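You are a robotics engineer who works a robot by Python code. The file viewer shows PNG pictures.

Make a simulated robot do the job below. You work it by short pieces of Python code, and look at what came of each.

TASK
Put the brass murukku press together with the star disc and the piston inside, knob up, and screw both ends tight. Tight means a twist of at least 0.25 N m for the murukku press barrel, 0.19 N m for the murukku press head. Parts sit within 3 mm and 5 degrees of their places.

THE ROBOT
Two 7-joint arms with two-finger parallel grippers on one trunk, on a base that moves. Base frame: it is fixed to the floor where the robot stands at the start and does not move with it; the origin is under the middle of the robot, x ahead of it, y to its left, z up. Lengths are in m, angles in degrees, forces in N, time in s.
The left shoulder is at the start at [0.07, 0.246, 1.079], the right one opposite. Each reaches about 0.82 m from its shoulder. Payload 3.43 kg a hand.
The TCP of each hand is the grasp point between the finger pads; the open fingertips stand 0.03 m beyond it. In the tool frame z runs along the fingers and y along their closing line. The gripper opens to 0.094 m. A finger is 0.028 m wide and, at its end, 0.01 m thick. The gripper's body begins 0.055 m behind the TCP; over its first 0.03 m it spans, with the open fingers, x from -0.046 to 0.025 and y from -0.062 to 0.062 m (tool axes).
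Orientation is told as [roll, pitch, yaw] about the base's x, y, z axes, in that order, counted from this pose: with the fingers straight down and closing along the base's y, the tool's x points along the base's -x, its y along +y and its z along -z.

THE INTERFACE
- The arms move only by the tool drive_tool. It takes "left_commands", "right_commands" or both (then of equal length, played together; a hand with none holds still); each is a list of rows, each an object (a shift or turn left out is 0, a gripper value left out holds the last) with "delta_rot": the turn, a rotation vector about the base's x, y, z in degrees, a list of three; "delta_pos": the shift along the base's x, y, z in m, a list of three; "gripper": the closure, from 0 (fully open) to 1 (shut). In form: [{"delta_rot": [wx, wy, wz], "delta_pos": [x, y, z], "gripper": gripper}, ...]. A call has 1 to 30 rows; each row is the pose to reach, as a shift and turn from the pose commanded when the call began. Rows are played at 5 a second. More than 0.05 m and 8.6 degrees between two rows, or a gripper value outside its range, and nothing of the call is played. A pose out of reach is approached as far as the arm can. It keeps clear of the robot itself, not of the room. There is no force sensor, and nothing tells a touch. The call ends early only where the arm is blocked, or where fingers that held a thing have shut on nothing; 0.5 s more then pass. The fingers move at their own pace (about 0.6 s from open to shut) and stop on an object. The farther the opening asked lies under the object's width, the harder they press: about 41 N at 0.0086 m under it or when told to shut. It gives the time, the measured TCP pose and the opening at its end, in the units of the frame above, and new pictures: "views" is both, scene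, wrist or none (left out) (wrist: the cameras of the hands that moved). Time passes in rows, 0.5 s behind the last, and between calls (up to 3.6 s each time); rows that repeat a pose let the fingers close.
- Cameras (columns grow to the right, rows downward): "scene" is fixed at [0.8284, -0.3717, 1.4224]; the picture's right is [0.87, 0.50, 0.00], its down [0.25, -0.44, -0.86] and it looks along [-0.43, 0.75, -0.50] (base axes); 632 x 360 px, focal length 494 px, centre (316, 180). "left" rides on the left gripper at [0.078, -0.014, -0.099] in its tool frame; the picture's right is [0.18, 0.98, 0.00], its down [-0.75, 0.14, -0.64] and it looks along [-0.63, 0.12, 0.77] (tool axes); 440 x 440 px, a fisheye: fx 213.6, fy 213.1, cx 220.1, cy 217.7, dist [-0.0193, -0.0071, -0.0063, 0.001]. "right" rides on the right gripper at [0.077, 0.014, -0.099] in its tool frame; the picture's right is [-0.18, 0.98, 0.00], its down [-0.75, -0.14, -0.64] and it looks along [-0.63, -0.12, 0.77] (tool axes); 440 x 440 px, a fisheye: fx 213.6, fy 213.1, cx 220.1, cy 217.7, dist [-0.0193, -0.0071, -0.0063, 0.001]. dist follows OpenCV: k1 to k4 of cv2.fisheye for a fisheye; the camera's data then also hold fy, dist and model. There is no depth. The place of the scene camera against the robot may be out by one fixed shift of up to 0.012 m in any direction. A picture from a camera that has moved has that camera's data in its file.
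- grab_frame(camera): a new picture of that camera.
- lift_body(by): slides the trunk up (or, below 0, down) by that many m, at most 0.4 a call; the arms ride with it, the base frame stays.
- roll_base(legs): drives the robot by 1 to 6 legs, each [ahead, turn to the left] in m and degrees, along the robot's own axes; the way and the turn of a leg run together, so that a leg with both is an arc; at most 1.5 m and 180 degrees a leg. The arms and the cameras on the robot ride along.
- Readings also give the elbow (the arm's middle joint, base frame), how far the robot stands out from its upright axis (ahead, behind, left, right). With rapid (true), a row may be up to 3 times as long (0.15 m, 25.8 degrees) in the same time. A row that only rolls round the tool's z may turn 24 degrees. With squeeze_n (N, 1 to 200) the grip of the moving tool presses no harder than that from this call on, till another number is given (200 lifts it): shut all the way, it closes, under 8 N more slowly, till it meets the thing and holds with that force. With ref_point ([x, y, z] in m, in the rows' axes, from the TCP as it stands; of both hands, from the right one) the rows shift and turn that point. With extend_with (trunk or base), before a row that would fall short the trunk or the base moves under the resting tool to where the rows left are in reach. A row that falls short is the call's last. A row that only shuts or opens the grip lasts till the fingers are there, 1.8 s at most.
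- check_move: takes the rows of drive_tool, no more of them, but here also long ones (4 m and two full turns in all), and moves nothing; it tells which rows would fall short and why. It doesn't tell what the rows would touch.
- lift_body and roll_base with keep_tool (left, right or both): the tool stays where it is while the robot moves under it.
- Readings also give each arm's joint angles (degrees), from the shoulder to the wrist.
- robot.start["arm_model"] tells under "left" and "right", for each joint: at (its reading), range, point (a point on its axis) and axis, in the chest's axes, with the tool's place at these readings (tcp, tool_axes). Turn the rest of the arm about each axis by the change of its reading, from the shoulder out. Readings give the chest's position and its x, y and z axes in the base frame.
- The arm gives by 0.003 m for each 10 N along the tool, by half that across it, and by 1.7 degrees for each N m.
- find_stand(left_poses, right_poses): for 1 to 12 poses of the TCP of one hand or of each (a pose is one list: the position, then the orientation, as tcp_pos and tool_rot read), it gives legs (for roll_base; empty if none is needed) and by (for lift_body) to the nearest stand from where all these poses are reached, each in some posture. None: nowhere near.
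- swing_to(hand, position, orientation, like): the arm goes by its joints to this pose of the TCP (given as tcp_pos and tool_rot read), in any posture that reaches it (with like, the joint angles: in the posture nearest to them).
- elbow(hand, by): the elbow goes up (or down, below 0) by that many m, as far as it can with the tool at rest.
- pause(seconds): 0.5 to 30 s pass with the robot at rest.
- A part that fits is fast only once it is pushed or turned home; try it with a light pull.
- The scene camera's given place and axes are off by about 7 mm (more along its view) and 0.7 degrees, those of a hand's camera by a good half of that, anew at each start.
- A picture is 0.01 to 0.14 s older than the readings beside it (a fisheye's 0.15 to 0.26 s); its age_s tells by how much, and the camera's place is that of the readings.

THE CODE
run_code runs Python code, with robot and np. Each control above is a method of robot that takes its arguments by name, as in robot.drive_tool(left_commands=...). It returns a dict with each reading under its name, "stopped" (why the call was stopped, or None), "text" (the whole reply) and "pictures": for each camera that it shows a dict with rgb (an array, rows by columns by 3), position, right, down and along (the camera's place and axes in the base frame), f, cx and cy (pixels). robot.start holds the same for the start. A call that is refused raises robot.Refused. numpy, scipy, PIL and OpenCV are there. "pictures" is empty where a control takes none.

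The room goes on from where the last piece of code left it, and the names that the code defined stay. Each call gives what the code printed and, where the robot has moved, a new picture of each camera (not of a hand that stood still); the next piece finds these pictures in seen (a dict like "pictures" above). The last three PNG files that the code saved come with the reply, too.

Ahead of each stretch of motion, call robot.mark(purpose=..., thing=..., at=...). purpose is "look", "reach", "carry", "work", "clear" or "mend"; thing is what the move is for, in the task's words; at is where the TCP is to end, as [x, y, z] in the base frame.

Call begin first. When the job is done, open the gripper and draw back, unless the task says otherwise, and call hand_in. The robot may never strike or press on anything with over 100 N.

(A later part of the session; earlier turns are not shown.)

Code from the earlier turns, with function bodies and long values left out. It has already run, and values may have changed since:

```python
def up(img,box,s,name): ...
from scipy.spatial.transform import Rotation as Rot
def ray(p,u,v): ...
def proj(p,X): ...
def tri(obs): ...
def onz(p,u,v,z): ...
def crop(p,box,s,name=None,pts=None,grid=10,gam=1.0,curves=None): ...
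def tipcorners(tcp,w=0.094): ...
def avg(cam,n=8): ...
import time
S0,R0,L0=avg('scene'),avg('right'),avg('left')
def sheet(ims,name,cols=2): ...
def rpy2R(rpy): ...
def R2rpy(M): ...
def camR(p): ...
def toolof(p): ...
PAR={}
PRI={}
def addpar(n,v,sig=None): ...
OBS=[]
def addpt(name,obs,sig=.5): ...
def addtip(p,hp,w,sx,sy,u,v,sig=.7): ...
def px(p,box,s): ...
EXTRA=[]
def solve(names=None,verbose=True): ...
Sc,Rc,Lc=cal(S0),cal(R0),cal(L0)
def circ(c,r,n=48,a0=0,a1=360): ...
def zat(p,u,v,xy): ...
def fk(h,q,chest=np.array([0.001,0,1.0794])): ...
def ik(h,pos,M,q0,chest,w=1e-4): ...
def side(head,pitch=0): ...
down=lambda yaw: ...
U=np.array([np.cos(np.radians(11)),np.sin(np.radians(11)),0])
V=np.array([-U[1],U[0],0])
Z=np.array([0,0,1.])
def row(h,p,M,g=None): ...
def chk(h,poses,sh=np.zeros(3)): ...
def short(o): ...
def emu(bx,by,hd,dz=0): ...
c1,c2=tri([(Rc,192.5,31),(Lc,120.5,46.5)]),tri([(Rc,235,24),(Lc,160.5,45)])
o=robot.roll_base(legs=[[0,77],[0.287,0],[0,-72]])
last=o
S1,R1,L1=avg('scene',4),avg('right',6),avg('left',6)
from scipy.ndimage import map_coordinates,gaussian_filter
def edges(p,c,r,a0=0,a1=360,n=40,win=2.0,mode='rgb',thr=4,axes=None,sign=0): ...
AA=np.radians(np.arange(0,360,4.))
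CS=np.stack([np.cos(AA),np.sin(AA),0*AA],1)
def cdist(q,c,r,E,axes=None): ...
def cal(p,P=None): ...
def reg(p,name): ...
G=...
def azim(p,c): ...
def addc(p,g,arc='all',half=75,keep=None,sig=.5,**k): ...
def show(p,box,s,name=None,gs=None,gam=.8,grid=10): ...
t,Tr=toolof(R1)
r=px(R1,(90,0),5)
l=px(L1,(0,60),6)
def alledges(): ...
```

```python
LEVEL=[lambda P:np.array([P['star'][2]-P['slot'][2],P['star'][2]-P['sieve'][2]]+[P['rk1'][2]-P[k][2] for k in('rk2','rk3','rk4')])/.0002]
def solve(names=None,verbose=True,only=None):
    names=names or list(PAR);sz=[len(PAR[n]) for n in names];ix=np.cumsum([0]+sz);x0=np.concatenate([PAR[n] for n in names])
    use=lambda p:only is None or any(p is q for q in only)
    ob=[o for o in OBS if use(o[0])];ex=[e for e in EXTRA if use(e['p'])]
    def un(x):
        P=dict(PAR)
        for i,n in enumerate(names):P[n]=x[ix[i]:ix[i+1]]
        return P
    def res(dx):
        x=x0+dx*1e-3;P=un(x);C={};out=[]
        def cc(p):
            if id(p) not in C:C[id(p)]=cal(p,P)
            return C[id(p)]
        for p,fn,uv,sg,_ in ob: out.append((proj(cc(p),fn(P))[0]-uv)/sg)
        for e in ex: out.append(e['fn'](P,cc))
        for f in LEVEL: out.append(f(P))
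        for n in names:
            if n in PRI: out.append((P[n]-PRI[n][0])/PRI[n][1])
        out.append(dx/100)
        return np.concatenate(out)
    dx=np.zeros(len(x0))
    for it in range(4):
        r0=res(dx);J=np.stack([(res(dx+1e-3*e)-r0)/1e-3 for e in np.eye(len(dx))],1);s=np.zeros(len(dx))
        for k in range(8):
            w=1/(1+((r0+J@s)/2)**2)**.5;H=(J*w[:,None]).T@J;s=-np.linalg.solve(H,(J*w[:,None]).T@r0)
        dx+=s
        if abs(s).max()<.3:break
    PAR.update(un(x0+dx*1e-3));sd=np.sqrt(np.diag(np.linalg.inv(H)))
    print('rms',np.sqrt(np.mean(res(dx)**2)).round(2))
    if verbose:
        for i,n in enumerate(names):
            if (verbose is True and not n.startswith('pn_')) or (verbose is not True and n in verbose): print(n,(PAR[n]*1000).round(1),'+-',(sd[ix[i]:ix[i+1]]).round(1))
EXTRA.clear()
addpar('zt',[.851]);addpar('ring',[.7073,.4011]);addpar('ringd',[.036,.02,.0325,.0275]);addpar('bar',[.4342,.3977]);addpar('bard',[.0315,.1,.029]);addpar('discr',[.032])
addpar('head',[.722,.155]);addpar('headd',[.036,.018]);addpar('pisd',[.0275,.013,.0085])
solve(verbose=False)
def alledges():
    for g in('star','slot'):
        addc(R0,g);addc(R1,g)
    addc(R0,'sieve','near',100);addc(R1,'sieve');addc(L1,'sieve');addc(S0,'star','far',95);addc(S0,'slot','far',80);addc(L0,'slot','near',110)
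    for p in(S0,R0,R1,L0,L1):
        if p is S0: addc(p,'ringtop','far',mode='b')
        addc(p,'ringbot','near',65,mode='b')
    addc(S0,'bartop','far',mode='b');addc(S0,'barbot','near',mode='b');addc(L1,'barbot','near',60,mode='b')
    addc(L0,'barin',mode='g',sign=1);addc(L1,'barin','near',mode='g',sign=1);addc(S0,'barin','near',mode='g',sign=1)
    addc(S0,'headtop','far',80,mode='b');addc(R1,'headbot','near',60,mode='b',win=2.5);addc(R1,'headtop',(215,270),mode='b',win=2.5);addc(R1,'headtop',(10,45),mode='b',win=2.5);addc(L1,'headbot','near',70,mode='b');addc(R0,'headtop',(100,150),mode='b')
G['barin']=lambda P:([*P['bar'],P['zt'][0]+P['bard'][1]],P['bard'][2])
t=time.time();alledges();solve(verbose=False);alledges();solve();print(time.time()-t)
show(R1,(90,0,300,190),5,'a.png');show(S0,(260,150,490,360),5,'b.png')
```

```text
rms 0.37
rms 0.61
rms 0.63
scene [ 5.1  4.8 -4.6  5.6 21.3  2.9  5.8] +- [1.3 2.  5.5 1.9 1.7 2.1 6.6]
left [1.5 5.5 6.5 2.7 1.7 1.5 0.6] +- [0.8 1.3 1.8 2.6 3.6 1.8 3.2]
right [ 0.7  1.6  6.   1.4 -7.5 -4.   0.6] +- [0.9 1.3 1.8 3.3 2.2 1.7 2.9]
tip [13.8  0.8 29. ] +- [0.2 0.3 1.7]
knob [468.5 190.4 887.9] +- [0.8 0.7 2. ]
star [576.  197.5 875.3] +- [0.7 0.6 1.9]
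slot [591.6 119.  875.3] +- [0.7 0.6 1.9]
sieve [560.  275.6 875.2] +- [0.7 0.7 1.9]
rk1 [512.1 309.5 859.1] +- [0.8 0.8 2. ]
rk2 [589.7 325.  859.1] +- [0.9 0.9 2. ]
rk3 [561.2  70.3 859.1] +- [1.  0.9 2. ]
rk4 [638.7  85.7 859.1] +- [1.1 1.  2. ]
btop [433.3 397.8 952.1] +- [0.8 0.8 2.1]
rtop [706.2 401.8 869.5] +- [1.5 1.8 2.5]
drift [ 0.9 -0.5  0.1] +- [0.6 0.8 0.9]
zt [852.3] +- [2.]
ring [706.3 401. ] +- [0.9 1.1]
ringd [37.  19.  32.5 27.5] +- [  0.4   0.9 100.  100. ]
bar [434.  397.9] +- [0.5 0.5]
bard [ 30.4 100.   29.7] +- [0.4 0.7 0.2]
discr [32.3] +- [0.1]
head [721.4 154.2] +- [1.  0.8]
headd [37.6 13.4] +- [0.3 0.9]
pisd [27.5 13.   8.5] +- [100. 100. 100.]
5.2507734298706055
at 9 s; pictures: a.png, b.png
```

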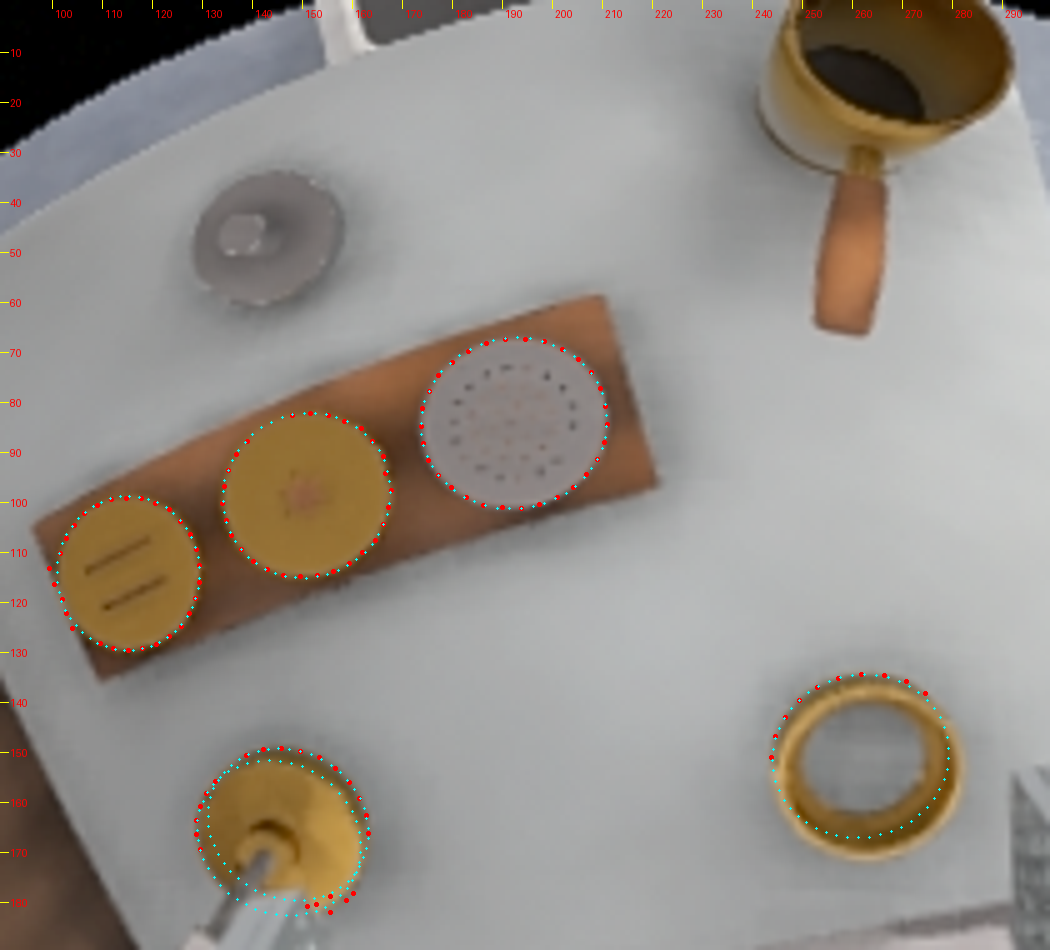

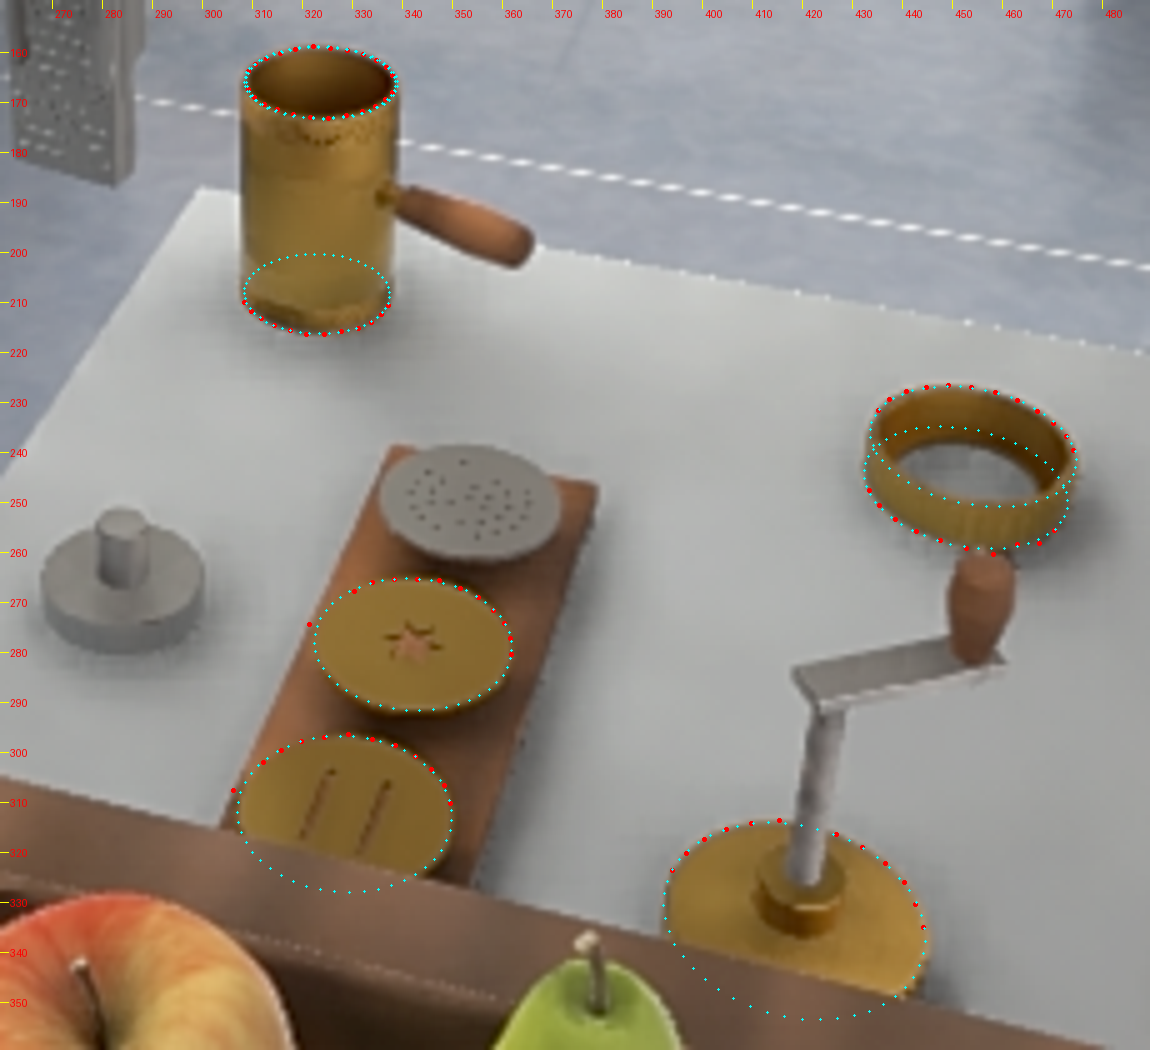

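```python
from scipy.spatial.transform import Slerp
from scipy.interpolate import PchipInterpolator
CMD={'left':[(toolof(L1)[0]+np.array(last['left_tcp_pos']))/2,down(7.42)],'right':[(toolof(R1)[0]+np.array(last['right_tcp_pos']))/2,down(7.42)]}
GR={'left':0.,'right':0.}
gw=lambda w:float(np.clip(1-w/.094,0,1))
def path(h,wps,v=.03,w=7.,n=None,g=None,start=None):
    s0=start or CMD[h]
    ps=np.array([s0[0]]+[np.array(p,float) for p,_ in wps]);Ms=[s0[1]]+[M for _,M in wps]
    seg=[max(np.linalg.norm(ps[i+1]-ps[i])/v,np.degrees(Rot.from_matrix(Ms[i+1]@Ms[i].T).magnitude())/w,.3) for i in range(len(wps))]
    T=np.concatenate([[0],np.cumsum(seg)]);n=n or max(2,int(np.ceil(T[-1]*1.18)))
    x=np.linspace(0,1,201);vel=np.clip(np.minimum(x,1-x)/.15,0.02,1);sx=np.cumsum(vel);sx=(sx-sx[0])/(sx[-1]-sx[0])
    tt=np.clip(np.interp(np.arange(1,n+1)/n,x,sx)*T[-1],0,T[-1])
    Pp=PchipInterpolator(T,ps)(tt);Rr=Slerp(T,Rot.from_matrix(Ms))(tt).as_matrix()
    return [(Pp[i],Rr[i],None if g is None else g) for i in range(n)]
def rows(h,pl): return [row(h,p,M,g) for p,M,g in pl]
def test(**k):
    return robot.check_move(**{h+'_commands':rows(h,pl) for h,pl in k.items()})['text']
LOG=[]
def go(views='none',sq=None,quiet=False,**k):
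    global last
    n=max(len(pl) for pl in k.values())
    for h in k:k[h]=list(k[h])+[k[h][-1]]*(n-len(k[h]))
    a={h+'_commands':rows(h,pl) for h,pl in k.items()}
    if sq:a['squeeze_n']=sq
    last=robot.drive_tool(views=views,**a);LOG.append({x:y for x,y in last.items() if x!='pictures'})
    for h,pl in k.items():CMD[h]=[np.array(pl[-1][0]),pl[-1][1]]
    if last['stopped'] or 'short' in last['text']:print('!!',last['text'])
    elif not quiet:
        for h in k:
            e=Rot.from_matrix(rpy2R(last[h+'_tool_rot'])@CMD[h][1].T).as_rotvec(degrees=True)
            print(h,'t',last['t'],last[h+'_tcp_pos'],last[h+'_tool_rot'],'err mm',((np.array(last[h+'_tcp_pos'])-CMD[h][0])*1000).round(1),'deg',e.round(2),'w',last[h+'_width'],'q',last[h+'_joint angles'],'chest z',last['chest position'][2])
    return last
zt=PAR['zt'][0]
Mg=side(-55,30);hd=np.array([np.cos(np.radians(-55)),np.sin(np.radians(-55)),0])
pg=np.array([*PAR['ring'],zt+.004])+hd*.003-.03*Mg[:,2]+.014*Mg[:,0]
pl=path('left',[(pg-.075*Mg[:,2]+Z*.01,Mg)]);pr=path('right',[([*PAR['star'][:2],.955],down(101))],n=len(pl))
print(len(pl),test(left=pl,right=pr))
W=.645*U+.314*V;Ms=side(-75,0)
print(short(chk('left',[(pl[i][0],pl[i][1]) for i in(5,10,15,-1)]+[(pg,Mg),(W+Z*.89-.025*side(-75,30)[:,2],side(-75,30)),(W+Z*.871-.022*Ms[:,2],Ms)])))
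```

```text
22 every row is in reach
ok
at 9 s; pictures: scene
```

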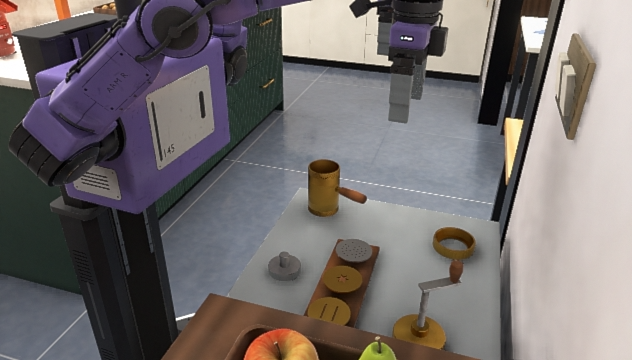

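```python
robot.mark(purpose='reach',thing='murukku press ring (left hand) and star disc (right hand)',at=[float(x) for x in pg])
go(left=pl,right=pr)
def snap(tag,cams=('scene','right','left'),n=5):
    out=[]
    for c in cams:
        p=avg(c,n if c!='scene' else 3)
        if c!='scene':
            reg(p,c[0].upper()+tag);t,Tr=toolof(p);p['cmd']=[CMD[c][0].copy(),CMD[c][1].copy()]
            print(c,'cam-tool',t,'err mm',((t-CMD[c][0])*1000).round(1),'deg',Rot.from_matrix(Tr@CMD[c][1].T).as_rotvec(degrees=True).round(2))
        out.append(p)
    return out
S2,R2,L2=snap('2')
show(R2,(0,0,440,330),3,'a.png',gs=G,grid=20);show(L2,(0,0,440,330),3,'b.png',gs=G,grid=20);crop(S2,(260,60,540,360),4,'c.png',grid=20)
```

```text
left t 13.7 [0.6593, 0.4691, 0.9297] [-0.3, 60.0, 124.7] err mm [-0.6  1.8 -1.2] deg [ 0.09 -0.12 -0.04] w 0.0939 q [132.5, -0.2, -2.7, 90.3, 104.1, -61.9, 67.2] chest z 1.0793
right t 13.7 [0.5745, 0.1984, 0.9535] [-0.1, -0.2, 100.9] err mm [-1.5  0.9 -1.5] deg [ 0.22 -0.06 -0.1 ] w 0.094 q [139.5, 22.3, 37.8, 98.8, -23.1, -75.0, -29.0] chest z 1.0793
right cam-tool [0.573  0.1975 0.956 ] err mm [-3.  -0.1  1. ] deg [ 0.35 -0.05 -0.03]
left cam-tool [0.6603 0.469  0.9288] err mm [ 0.4  1.7 -2.1] deg [ 0.01 -0.2   0.07]
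at 14 s; pictures: scene, right, left, a.png, b.png, c.png
```

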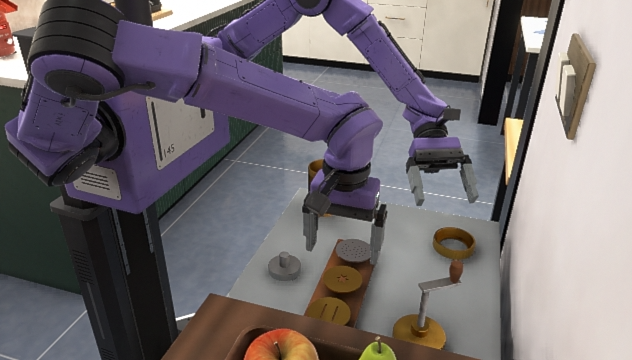

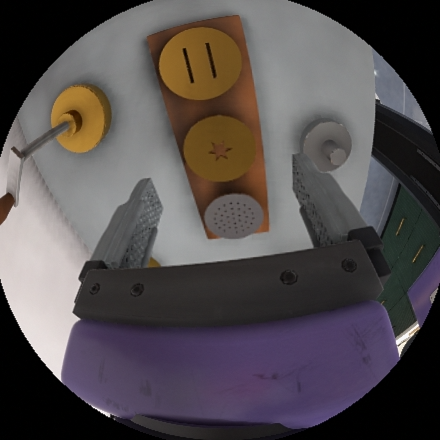

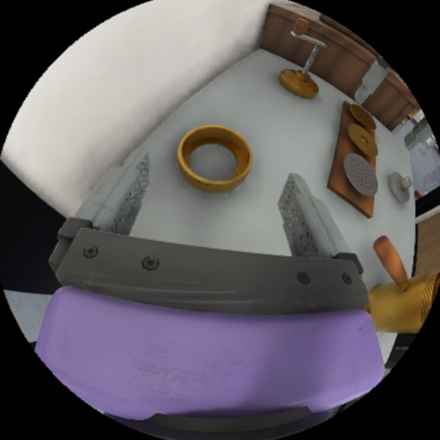

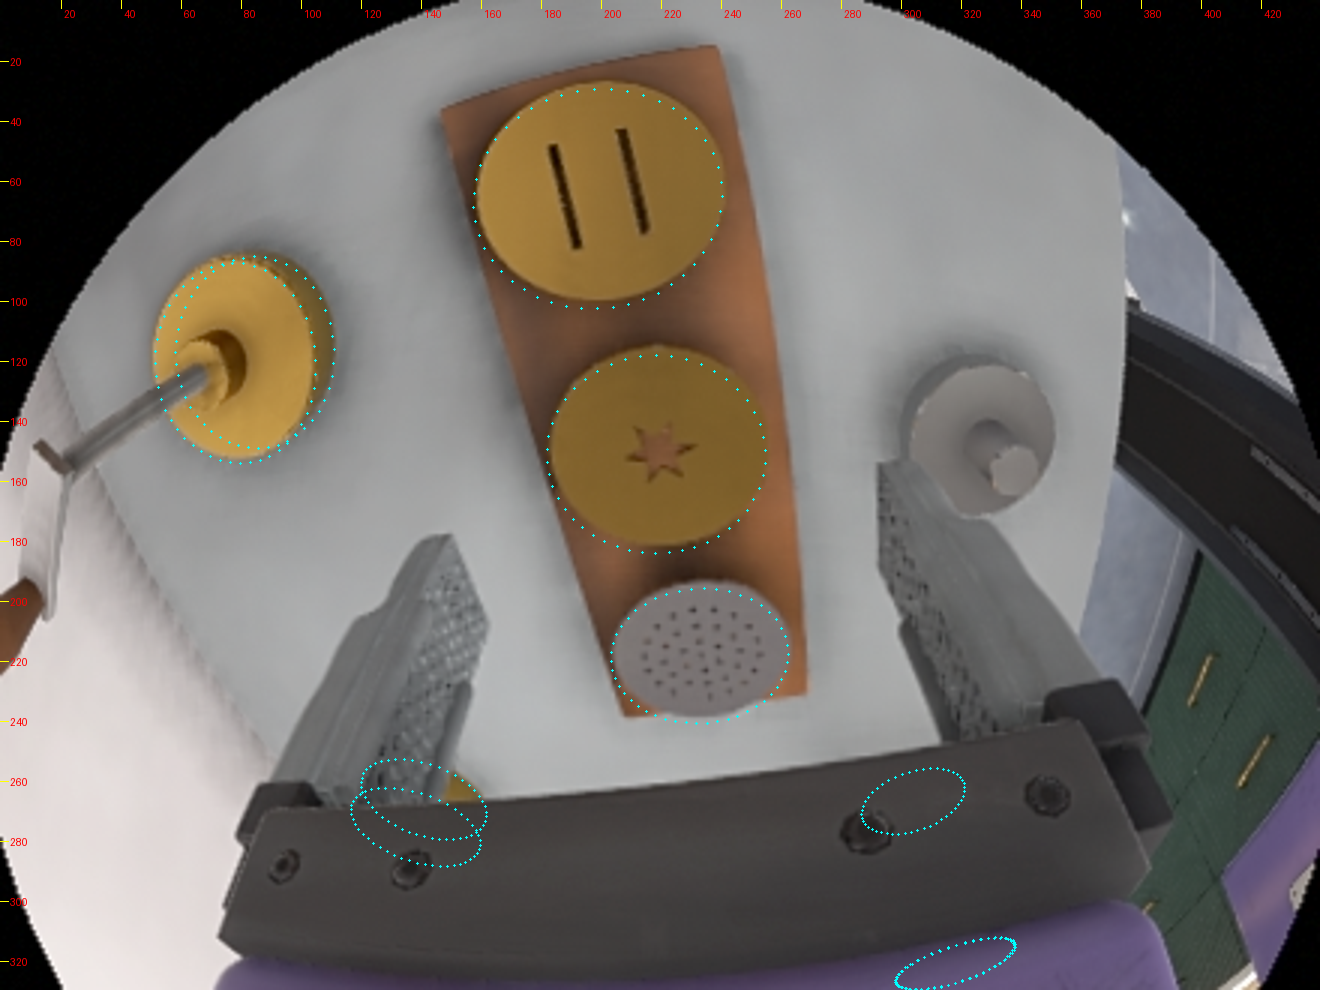

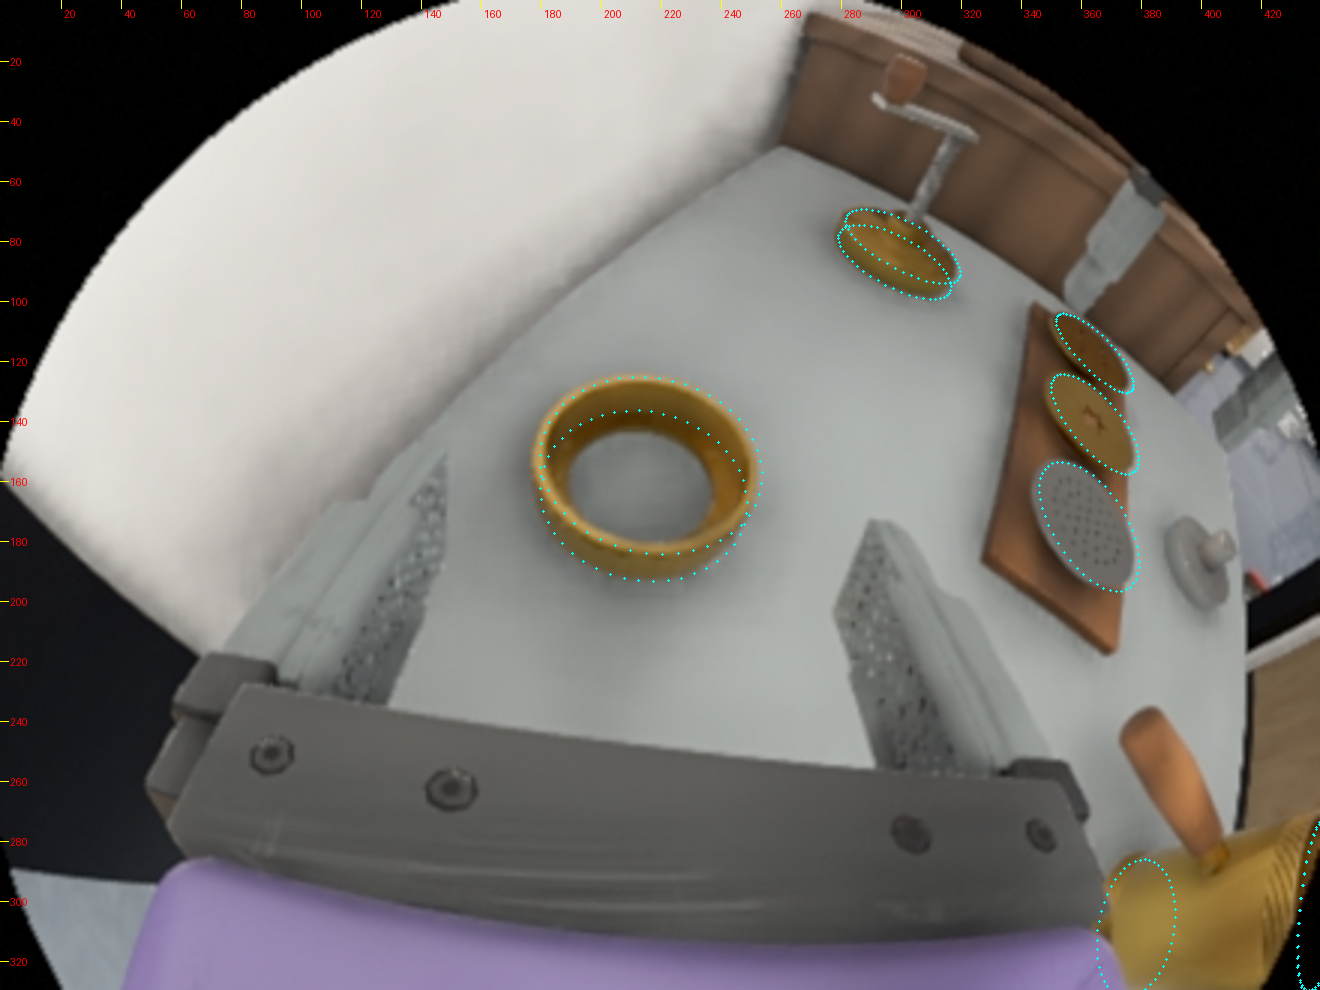

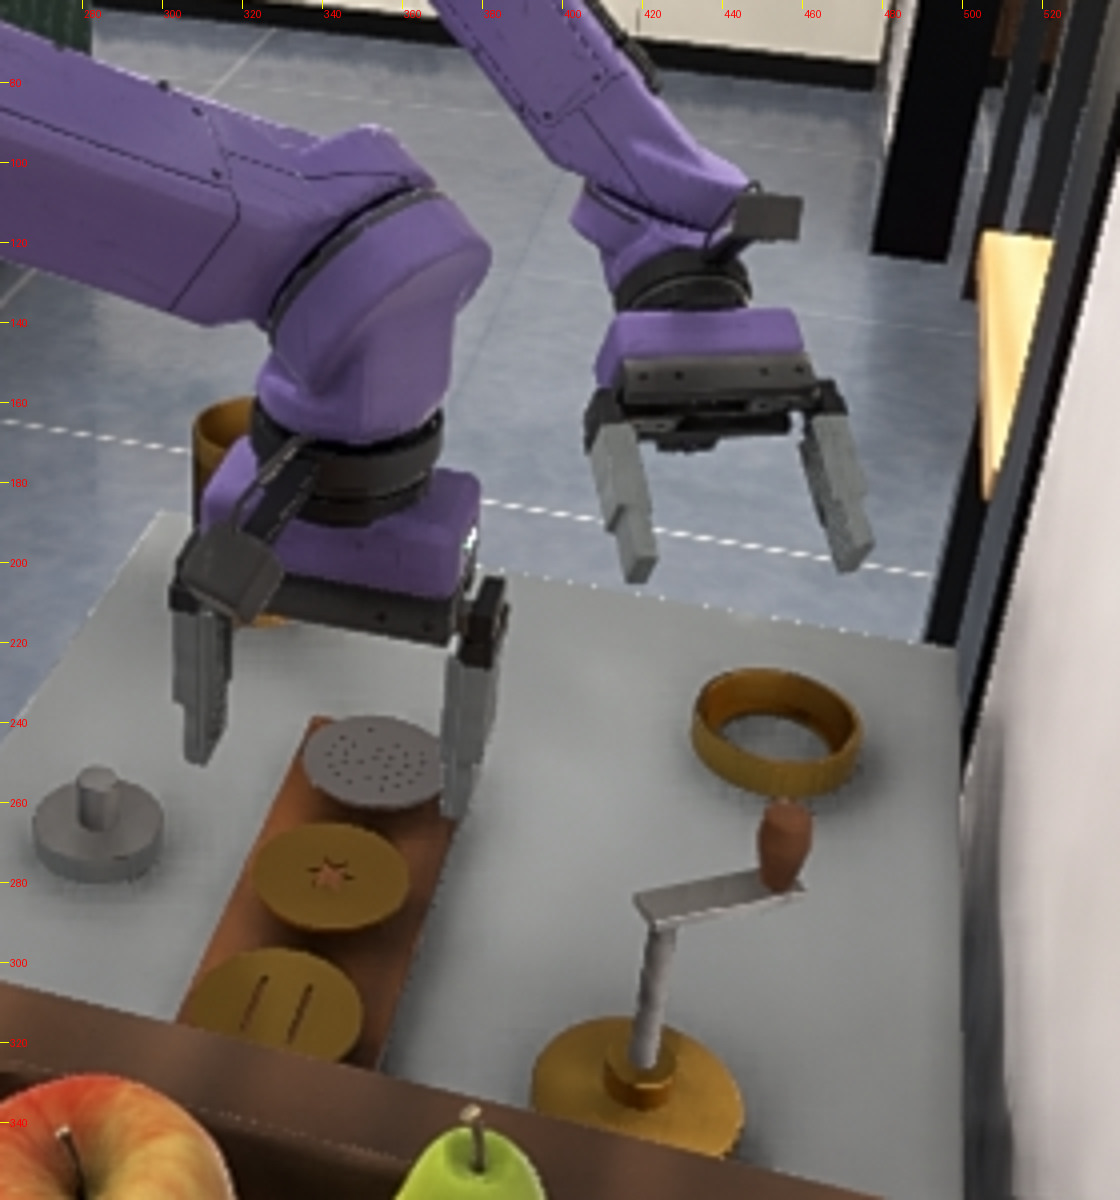

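```python
for n in list(PRI):
    if n.startswith('pn_'):PRI[n]=(np.zeros(6),np.array([.0007]*3+[.002]*3))
def reg(p,name):
    p['pn']='pn_'+name;p['name']=name;addpar(p['pn'],np.zeros(6),[.0007]*3+[.002]*3)
r=px(R2,(0,0),3);l=px(L2,(0,0),3)
addpt('rk1',[r(808,694),l(1115,656)]);addpt('rk2',[r(625,718),l(984,556)]);addpt('rk3',[r(718,44)]);addpt('rk4',[r(440,110),l(1034,301)]);addpt('knob',[r(1014,470),l(1224,543)]);addpt('star',[r(661,452),l(1093,419)])
solve(verbose=False)
G['ringlip']=lambda P:([*P['ring'],P['zt'][0]+.001],P['ringd'][3])
G['ringin']=lambda P:([*P['ring'],P['zt'][0]+P['ringd'][1]],P['ringd'][2])
G['pistop']=lambda P:([*P['knob'][:2],P['zt'][0]+P['pisd'][1]],P['pisd'][0])
G['pisbot']=lambda P:([*P['knob'][:2],P['zt'][0]],P['pisd'][0])
G['knob']=lambda P:(P['knob'],P['pisd'][2])
PAR['ringd'][2:]=[.034,.027];PAR['pisd'][0]=.028
for it in range(2):
    for g in('star','slot','sieve'):addc(R2,g)
    addc(L2,'sieve','near',70);addc(L2,'star','far',60)
    addc(L2,'ringtop','far',90,mode='y',sign=-1);addc(L2,'ringbot','near',60,mode='y',sign=-1);addc(L2,'ringlip','far',110,mode='g',sign=-1);addc(L2,'ringin','far',110,mode='g',sign=1,win=1.2)
    addc(R2,'headtop',(40,100),mode='y',sign=-1);addc(R2,'headtop',(-70,-10),mode='y',sign=-1);addc(R2,'headbot','near',60,mode='y',sign=-1);addc(R2,'headtop','near',60,mode='g',sign=-1)
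    addc(L2,'headbot','near',70,mode='y',sign=-1)
    addc(R2,'pistop',(190,330),mode='g',win=1.5);addc(R2,'knob',mode='g',win=1.2,n=12);addc(S0,'pistop','far',85,mode='g',keep=lambda u,v:not 277<u<290);addc(S0,'pisbot','near',70,mode='g')
    solve(verbose=(it==1))
print(PAR['pn_R2']*1000,PAR['pn_L2']*1000)
def tooltrue(p):
    t,Tr=toolof(p);e=PAR[p['pn']];D=Rot.from_rotvec(e[3:]).as_matrix();c=np.array(p['position'])
    return c+e[:3]+D@(t-c),D@Tr
def tips(p,w=.094):
    t,Tr=tooltrue(p);return np.array([t+Tr@[sx*PAR['tip'][0],sy*(w/2+PAR['tip'][1]+k),PAR['tip'][2]] for sx in(-1,1) for sy in(-1,1) for k in(0,.01)])
print(tooltrue(R2)[0],tooltrue(L2)[0])
show(L2,(160,10,420,220),5,'a.png');show(R2,(0,10,360,250),4,'b.png');crop(S2,(295,170,490,275),7,'c.png',proj(cal(S2),np.r_[tips(R2),tips(L2)]))
```

```text
rms 0.63
rms 0.65
rms 0.66
scene [ 4.7  5.1 -3.   4.4 22.3  1.3  3.1] +- [1.1 1.5 5.  1.5 1.5 1.4 6. ]
left [ 1.5  4.2  5.  -3.2  1.7  3.1  3.3] +- [0.8 0.8 1.4 2.1 2.  1.9 2.3]
right [-0.3  1.3  6.7 -1.7 -7.7 -1.9  1.1] +- [0.7 0.9 1.2 2.3 2.1 1.8 2.4]
tip [13.9  1.  30.1] +- [0.2 0.3 1.1]
knob [469.1 190.4 886. ] +- [0.5 0.5 1.2]
star [576.8 197.2 873.8] +- [0.5 0.4 1.1]
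slot [592.4 118.8 873.8] +- [0.5 0.5 1.1]
sieve [561.2 275.6 873.5] +- [0.4 0.5 1.1]
rk1 [513.4 309.5 858. ] +- [0.6 0.6 1.2]
rk2 [591.5 324.6 858. ] +- [0.6 0.6 1.2]
rk3 [561.5  69.8 858. ] +- [0.6 0.7 1.2]
rk4 [639.4  85.7 858. ] +- [0.6 0.7 1.2]
btop [433.8 398.  950.6] +- [0.7 0.7 1.6]
rtop [707.5 401.6 868.9] +- [1.3 1.6 1.9]
drift [ 0.8  0.1 -0.2] +- [0.7 0.7 0.8]
zt [850.9] +- [1.1]
ring [707.5 400.9] +- [0.6 0.6]
ringd [36.6 19.6 34.5 25.5] +- [0.2 0.4 0.2 0.2]
bar [434.5 398. ] +- [0.4 0.4]
bard [30.6 99.9 29.8] +- [0.3 0.5 0.1]
discr [32.3] +- [0.1]
head [722.5 153.6] +- [0.6 0.5]
headd [37.1 15.5] +- [0.2 0.4]
pisd [27.8 13.6  8.5] +- [0.2 0.6 0.2]
[ 0.9091  1.0635 -0.2087  0.7981 -0.0208  0.0481] [-0.4487 -0.001   0.8668  1.2954  2.1784 -1.7583]
[0.5739 0.1986 0.9558] [0.6595 0.4691 0.9296]
at 14 s; pictures: a.png, b.png, c.png
```

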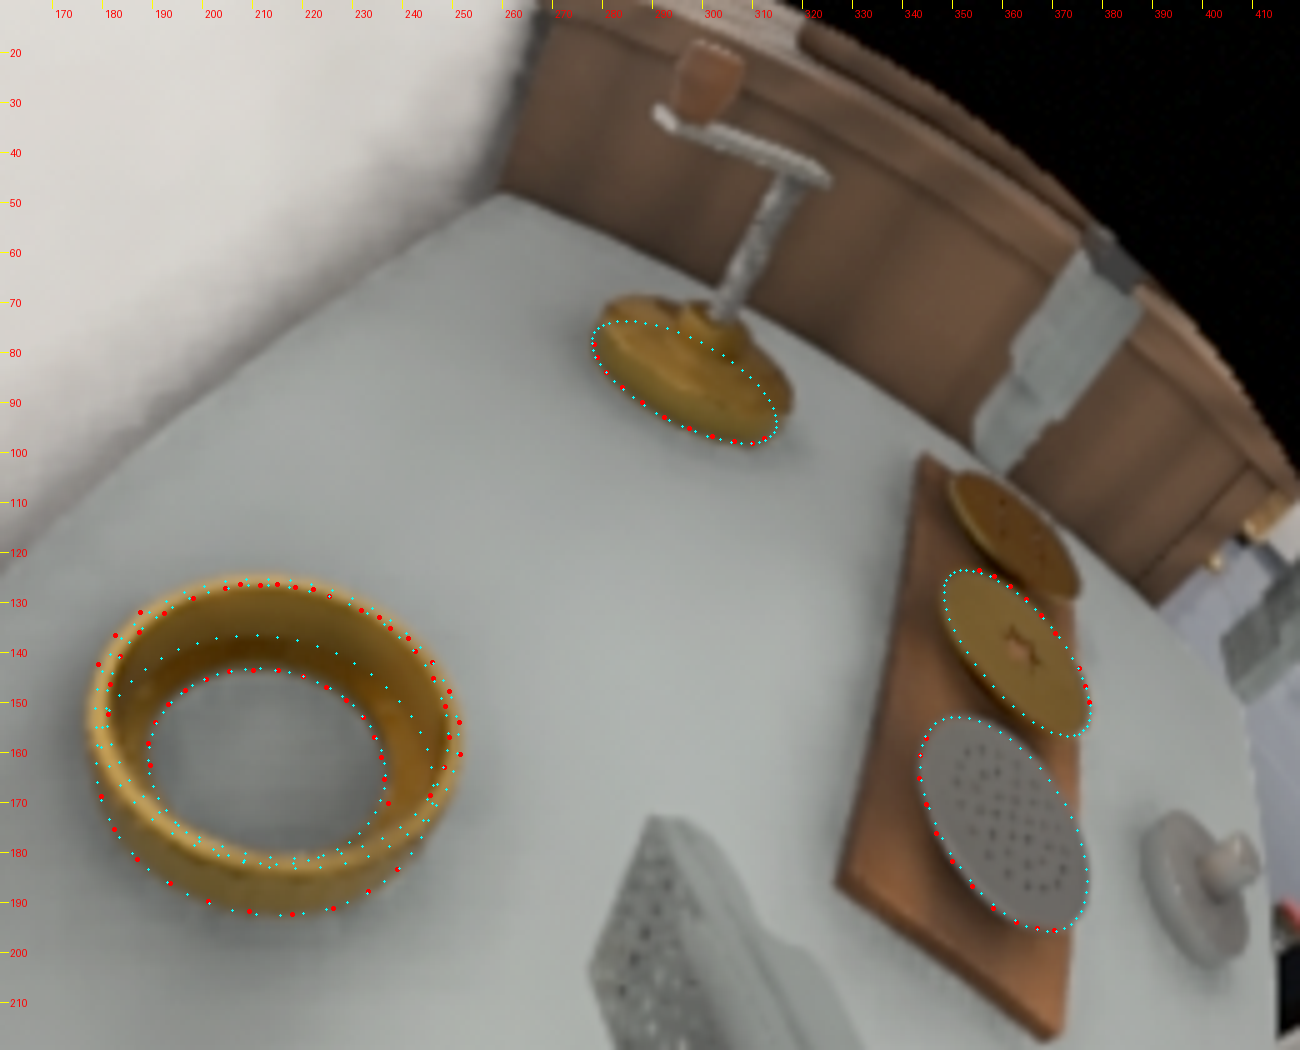

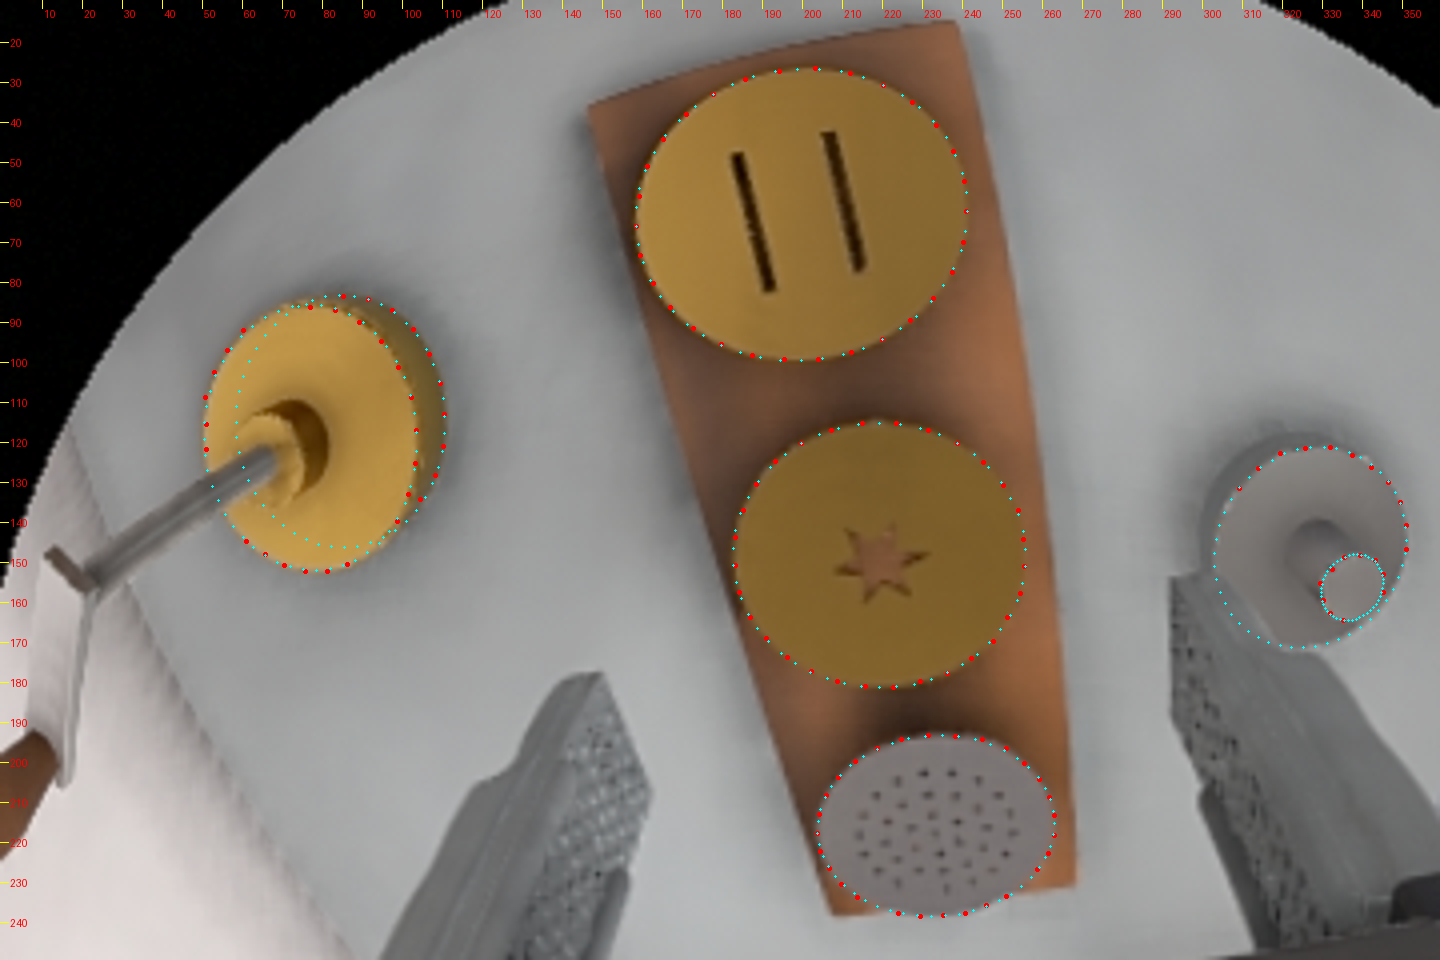

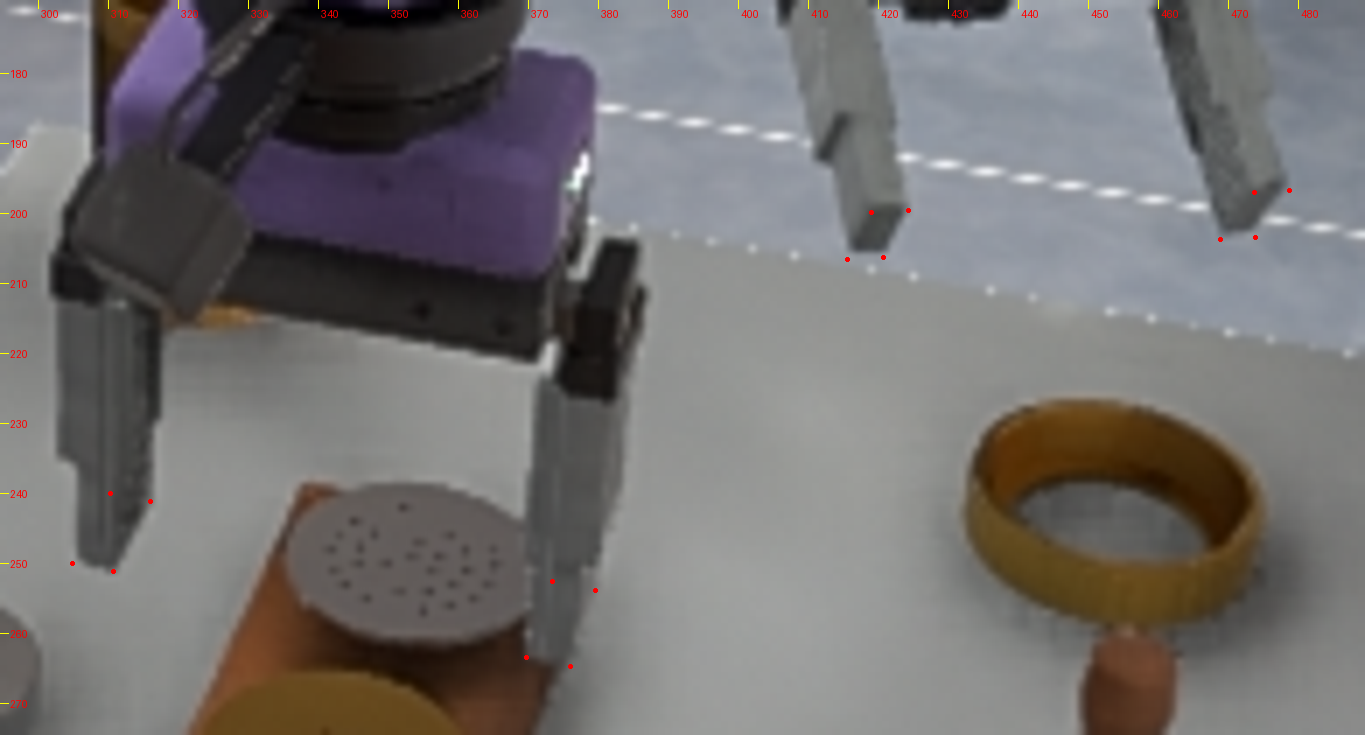

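```python
for a in[(1,1,310.5,251),(-1,1,316,241),(1,-1,369.7,263.3)]:addtip(S2,R2,.094,*a)
for a in[(1,1,423.7,198.5),(-1,1,420.5,205.5),(-1,-1,469,202.8),(1,-1,473.5,195.7)]:addtip(S2,L2,.094,*a)
EXTRA[:]=[e for e in EXTRA if not(e['p'] is L2 and e['g']=='ringtop')]
solve(verbose=['tip','zt','ring','star','left','right','ringd'])
zt=PAR['zt'][0]
for h,p in(('left',L2),('right',R2)):
    print(h,tooltrue(p)[0]-CMD[h][0]);CMD[h][0]=tooltrue(p)[0]
pg=np.array([*PAR['ring'],zt+.0035])+hd*.003-.03*Mg[:,2]+.014*Mg[:,0]
robot.mark(purpose='reach',thing='murukku press ring',at=[float(x) for x in pg])
pl=path('left',[(pg,Mg)],v=.016)
go(left=pl+[(pg,Mg,1.0)],sq=20)
S3,L3=snap('3',('scene','left'))
crop(S3,(400,170,510,280),8,'a.png');show(L3,(90,90,350,290),4,'b.png',gs=['ringtop','ringlip'])
```

```text
rms 0.65
left [ 1.3  4.2  5.  -3.4  1.5  4.   3.6] +- [0.7 0.8 1.3 2.1 2.  1.9 2.3]
right [-0.2  1.4  6.8 -0.9 -8.6 -1.4  1.1] +- [0.7 0.9 1.2 2.2 2.  1.8 2.4]
tip [13.8  0.9 29.6] +- [0.2 0.2 1. ]
star [576.8 197.1 873.3] +- [0.4 0.4 1.1]
zt [850.2] +- [1.1]
ring [707.9 400.6] +- [0.5 0.6]
ringd [36.5 19.9 34.5 25.6] +- [0.2 0.5 0.2 0.2]
left [-0.0002  0.0018 -0.0013]
right [-0.0022  0.0009  0.0006]
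left t 16.5 [0.7008, 0.4116, 0.8835] [-0.3, 60.0, 124.7] err mm [ 2.1 -2.1  2.7] deg [ 0.09 -0.12 -0.04] w 0.0752 q [120.6, -5.7, 0.9, 77.1, 106.3, -56.2, 67.3] chest z 1.0797
left cam-tool [0.7018 0.4122 0.8818] err mm [ 3.1 -1.5  1. ] deg [ 0.07 -0.09 -0.14]
at 17 s; pictures: scene, left, a.png, b.png
```

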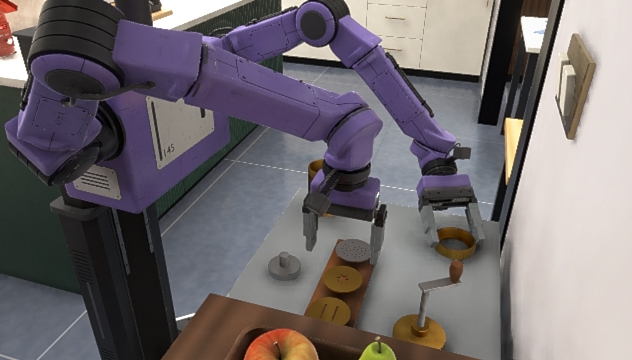

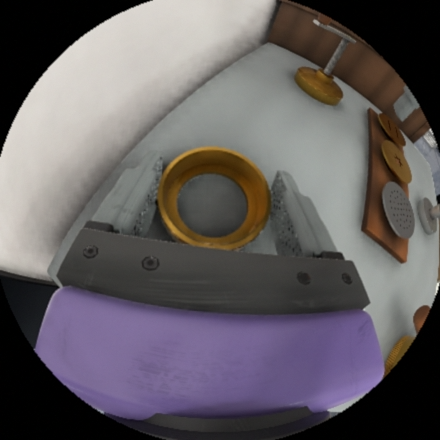

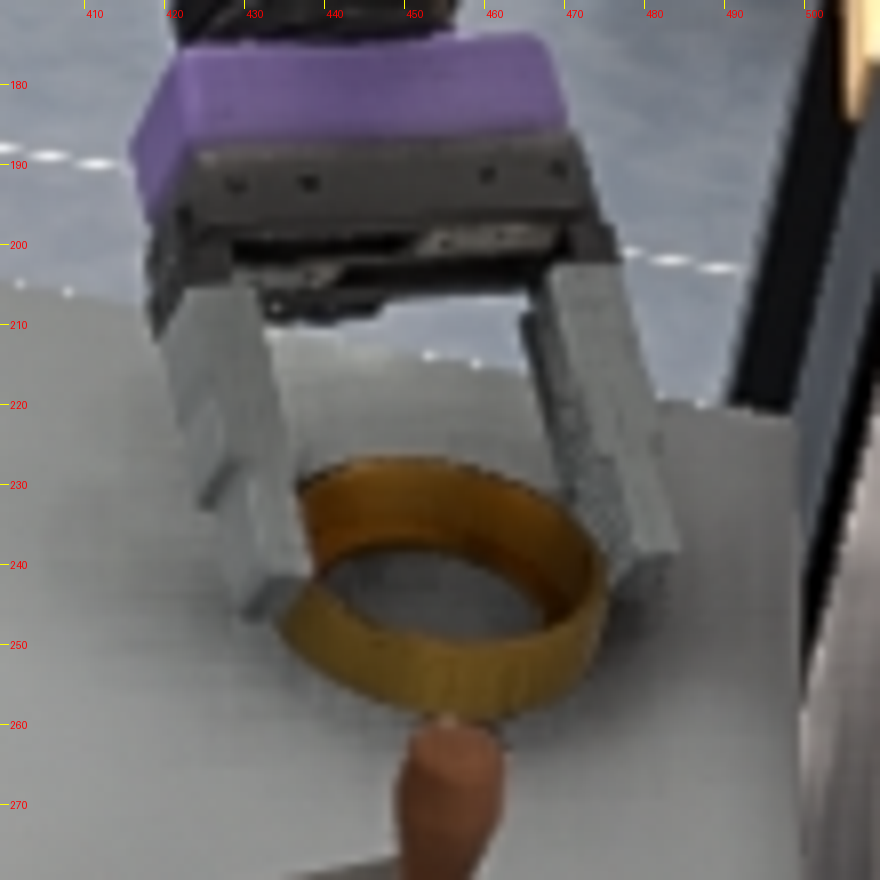

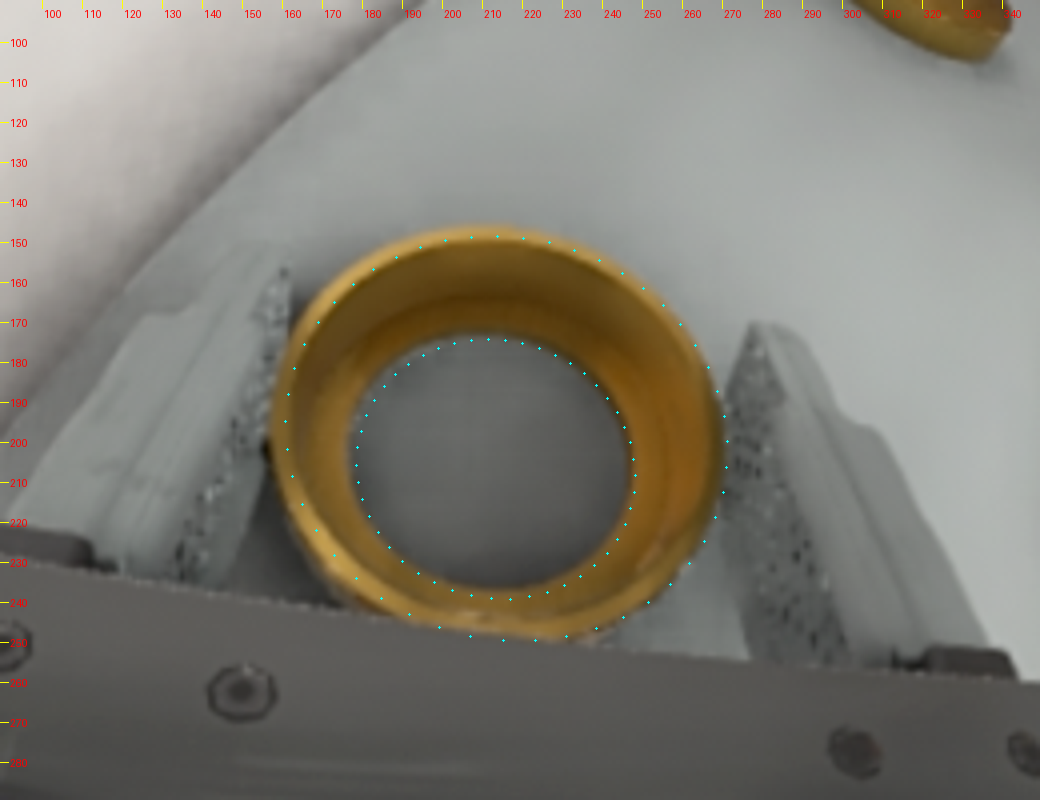

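```python
ringT=Mg.T@(np.array([*PAR['ring'],zt])-CMD['left'][0])
Mw=side(-75,30);pw=np.array([W[0],W[1],zt])-Mw@ringT
Mm=side(-58,30);Mn=side(-73,30)
r0=np.array([*PAR['ring'],zt]);r1=np.array([W[0],W[1],zt])
pl=path('left',[(r0+.12*(r1-r0)+Z*.012-Mm@ringT,Mm),(r0+.93*(r1-r0)+Z*.010-Mn@ringT,Mn),(pw,Mw)],v=.014)
pd=np.array([*PAR['star'][:2],PAR['star'][2]-.006+PAR['tip'][2]])
pr=path('right',[(pd,down(101))],n=len(pl),g=gw(.078))
print(len(pl),test(left=pl,right=pr))
robot.mark(purpose='carry',thing='murukku press ring',at=[float(x) for x in pw])
go(left=pl,right=pr)
S4,R4,L4=snap('4')
addpar('ring2',W[:2])
for k,dz,i in(('top',1,0),('in',1,2),('bot',0,0),('lip',.05,3)):G['r2'+k]=(lambda P,dz=dz,i=i:([*P['ring2'],P['zt'][0]+dz*P['ringd'][1]],P['ringd'][i]))
crop(S4,(290,150,440,320),6,'a.png');show(L4,(100,0,440,290),4,'b.png',gs=['r2top','r2lip','sieve','star','headbot','barbot','bartop']);show(R4,(0,0,440,290),3,'c.png',gs=['star','slot','sieve','headtop','pistop'])
```

```text
12 every row is in reach
left t 19.6 [0.5703, 0.4468, 0.8827] [0.0, 60.1, 104.9] err mm [1.2 0.1 1.9] deg [-0.1  -0.03 -0.1 ] w 0.0752 q [130.5, 2.0, -2.1, 98.3, 97.5, -74.1, 57.3] chest z 1.0787
right t 19.6 [0.5765, 0.1953, 0.8959] [-0.1, -0.2, 100.8] err mm [-0.3 -1.8 -1. ] deg [ 0.22 -0.06 -0.2 ] w 0.0781 q [133.5, 20.9, 35.3, 99.3, -29.5, -66.3, -30.5] chest z 1.0787
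right cam-tool [0.5778 0.1935 0.8966] err mm [ 1.  -3.6 -0.3] deg [ 0.23 -0.08 -0.17]
left cam-tool [0.57   0.4466 0.8813] err mm [ 0.9 -0.1  0.5] deg [-0.3  -0.1  -0.01]
at 20 s; pictures: scene, right, left, a.png, b.png, c.png
```

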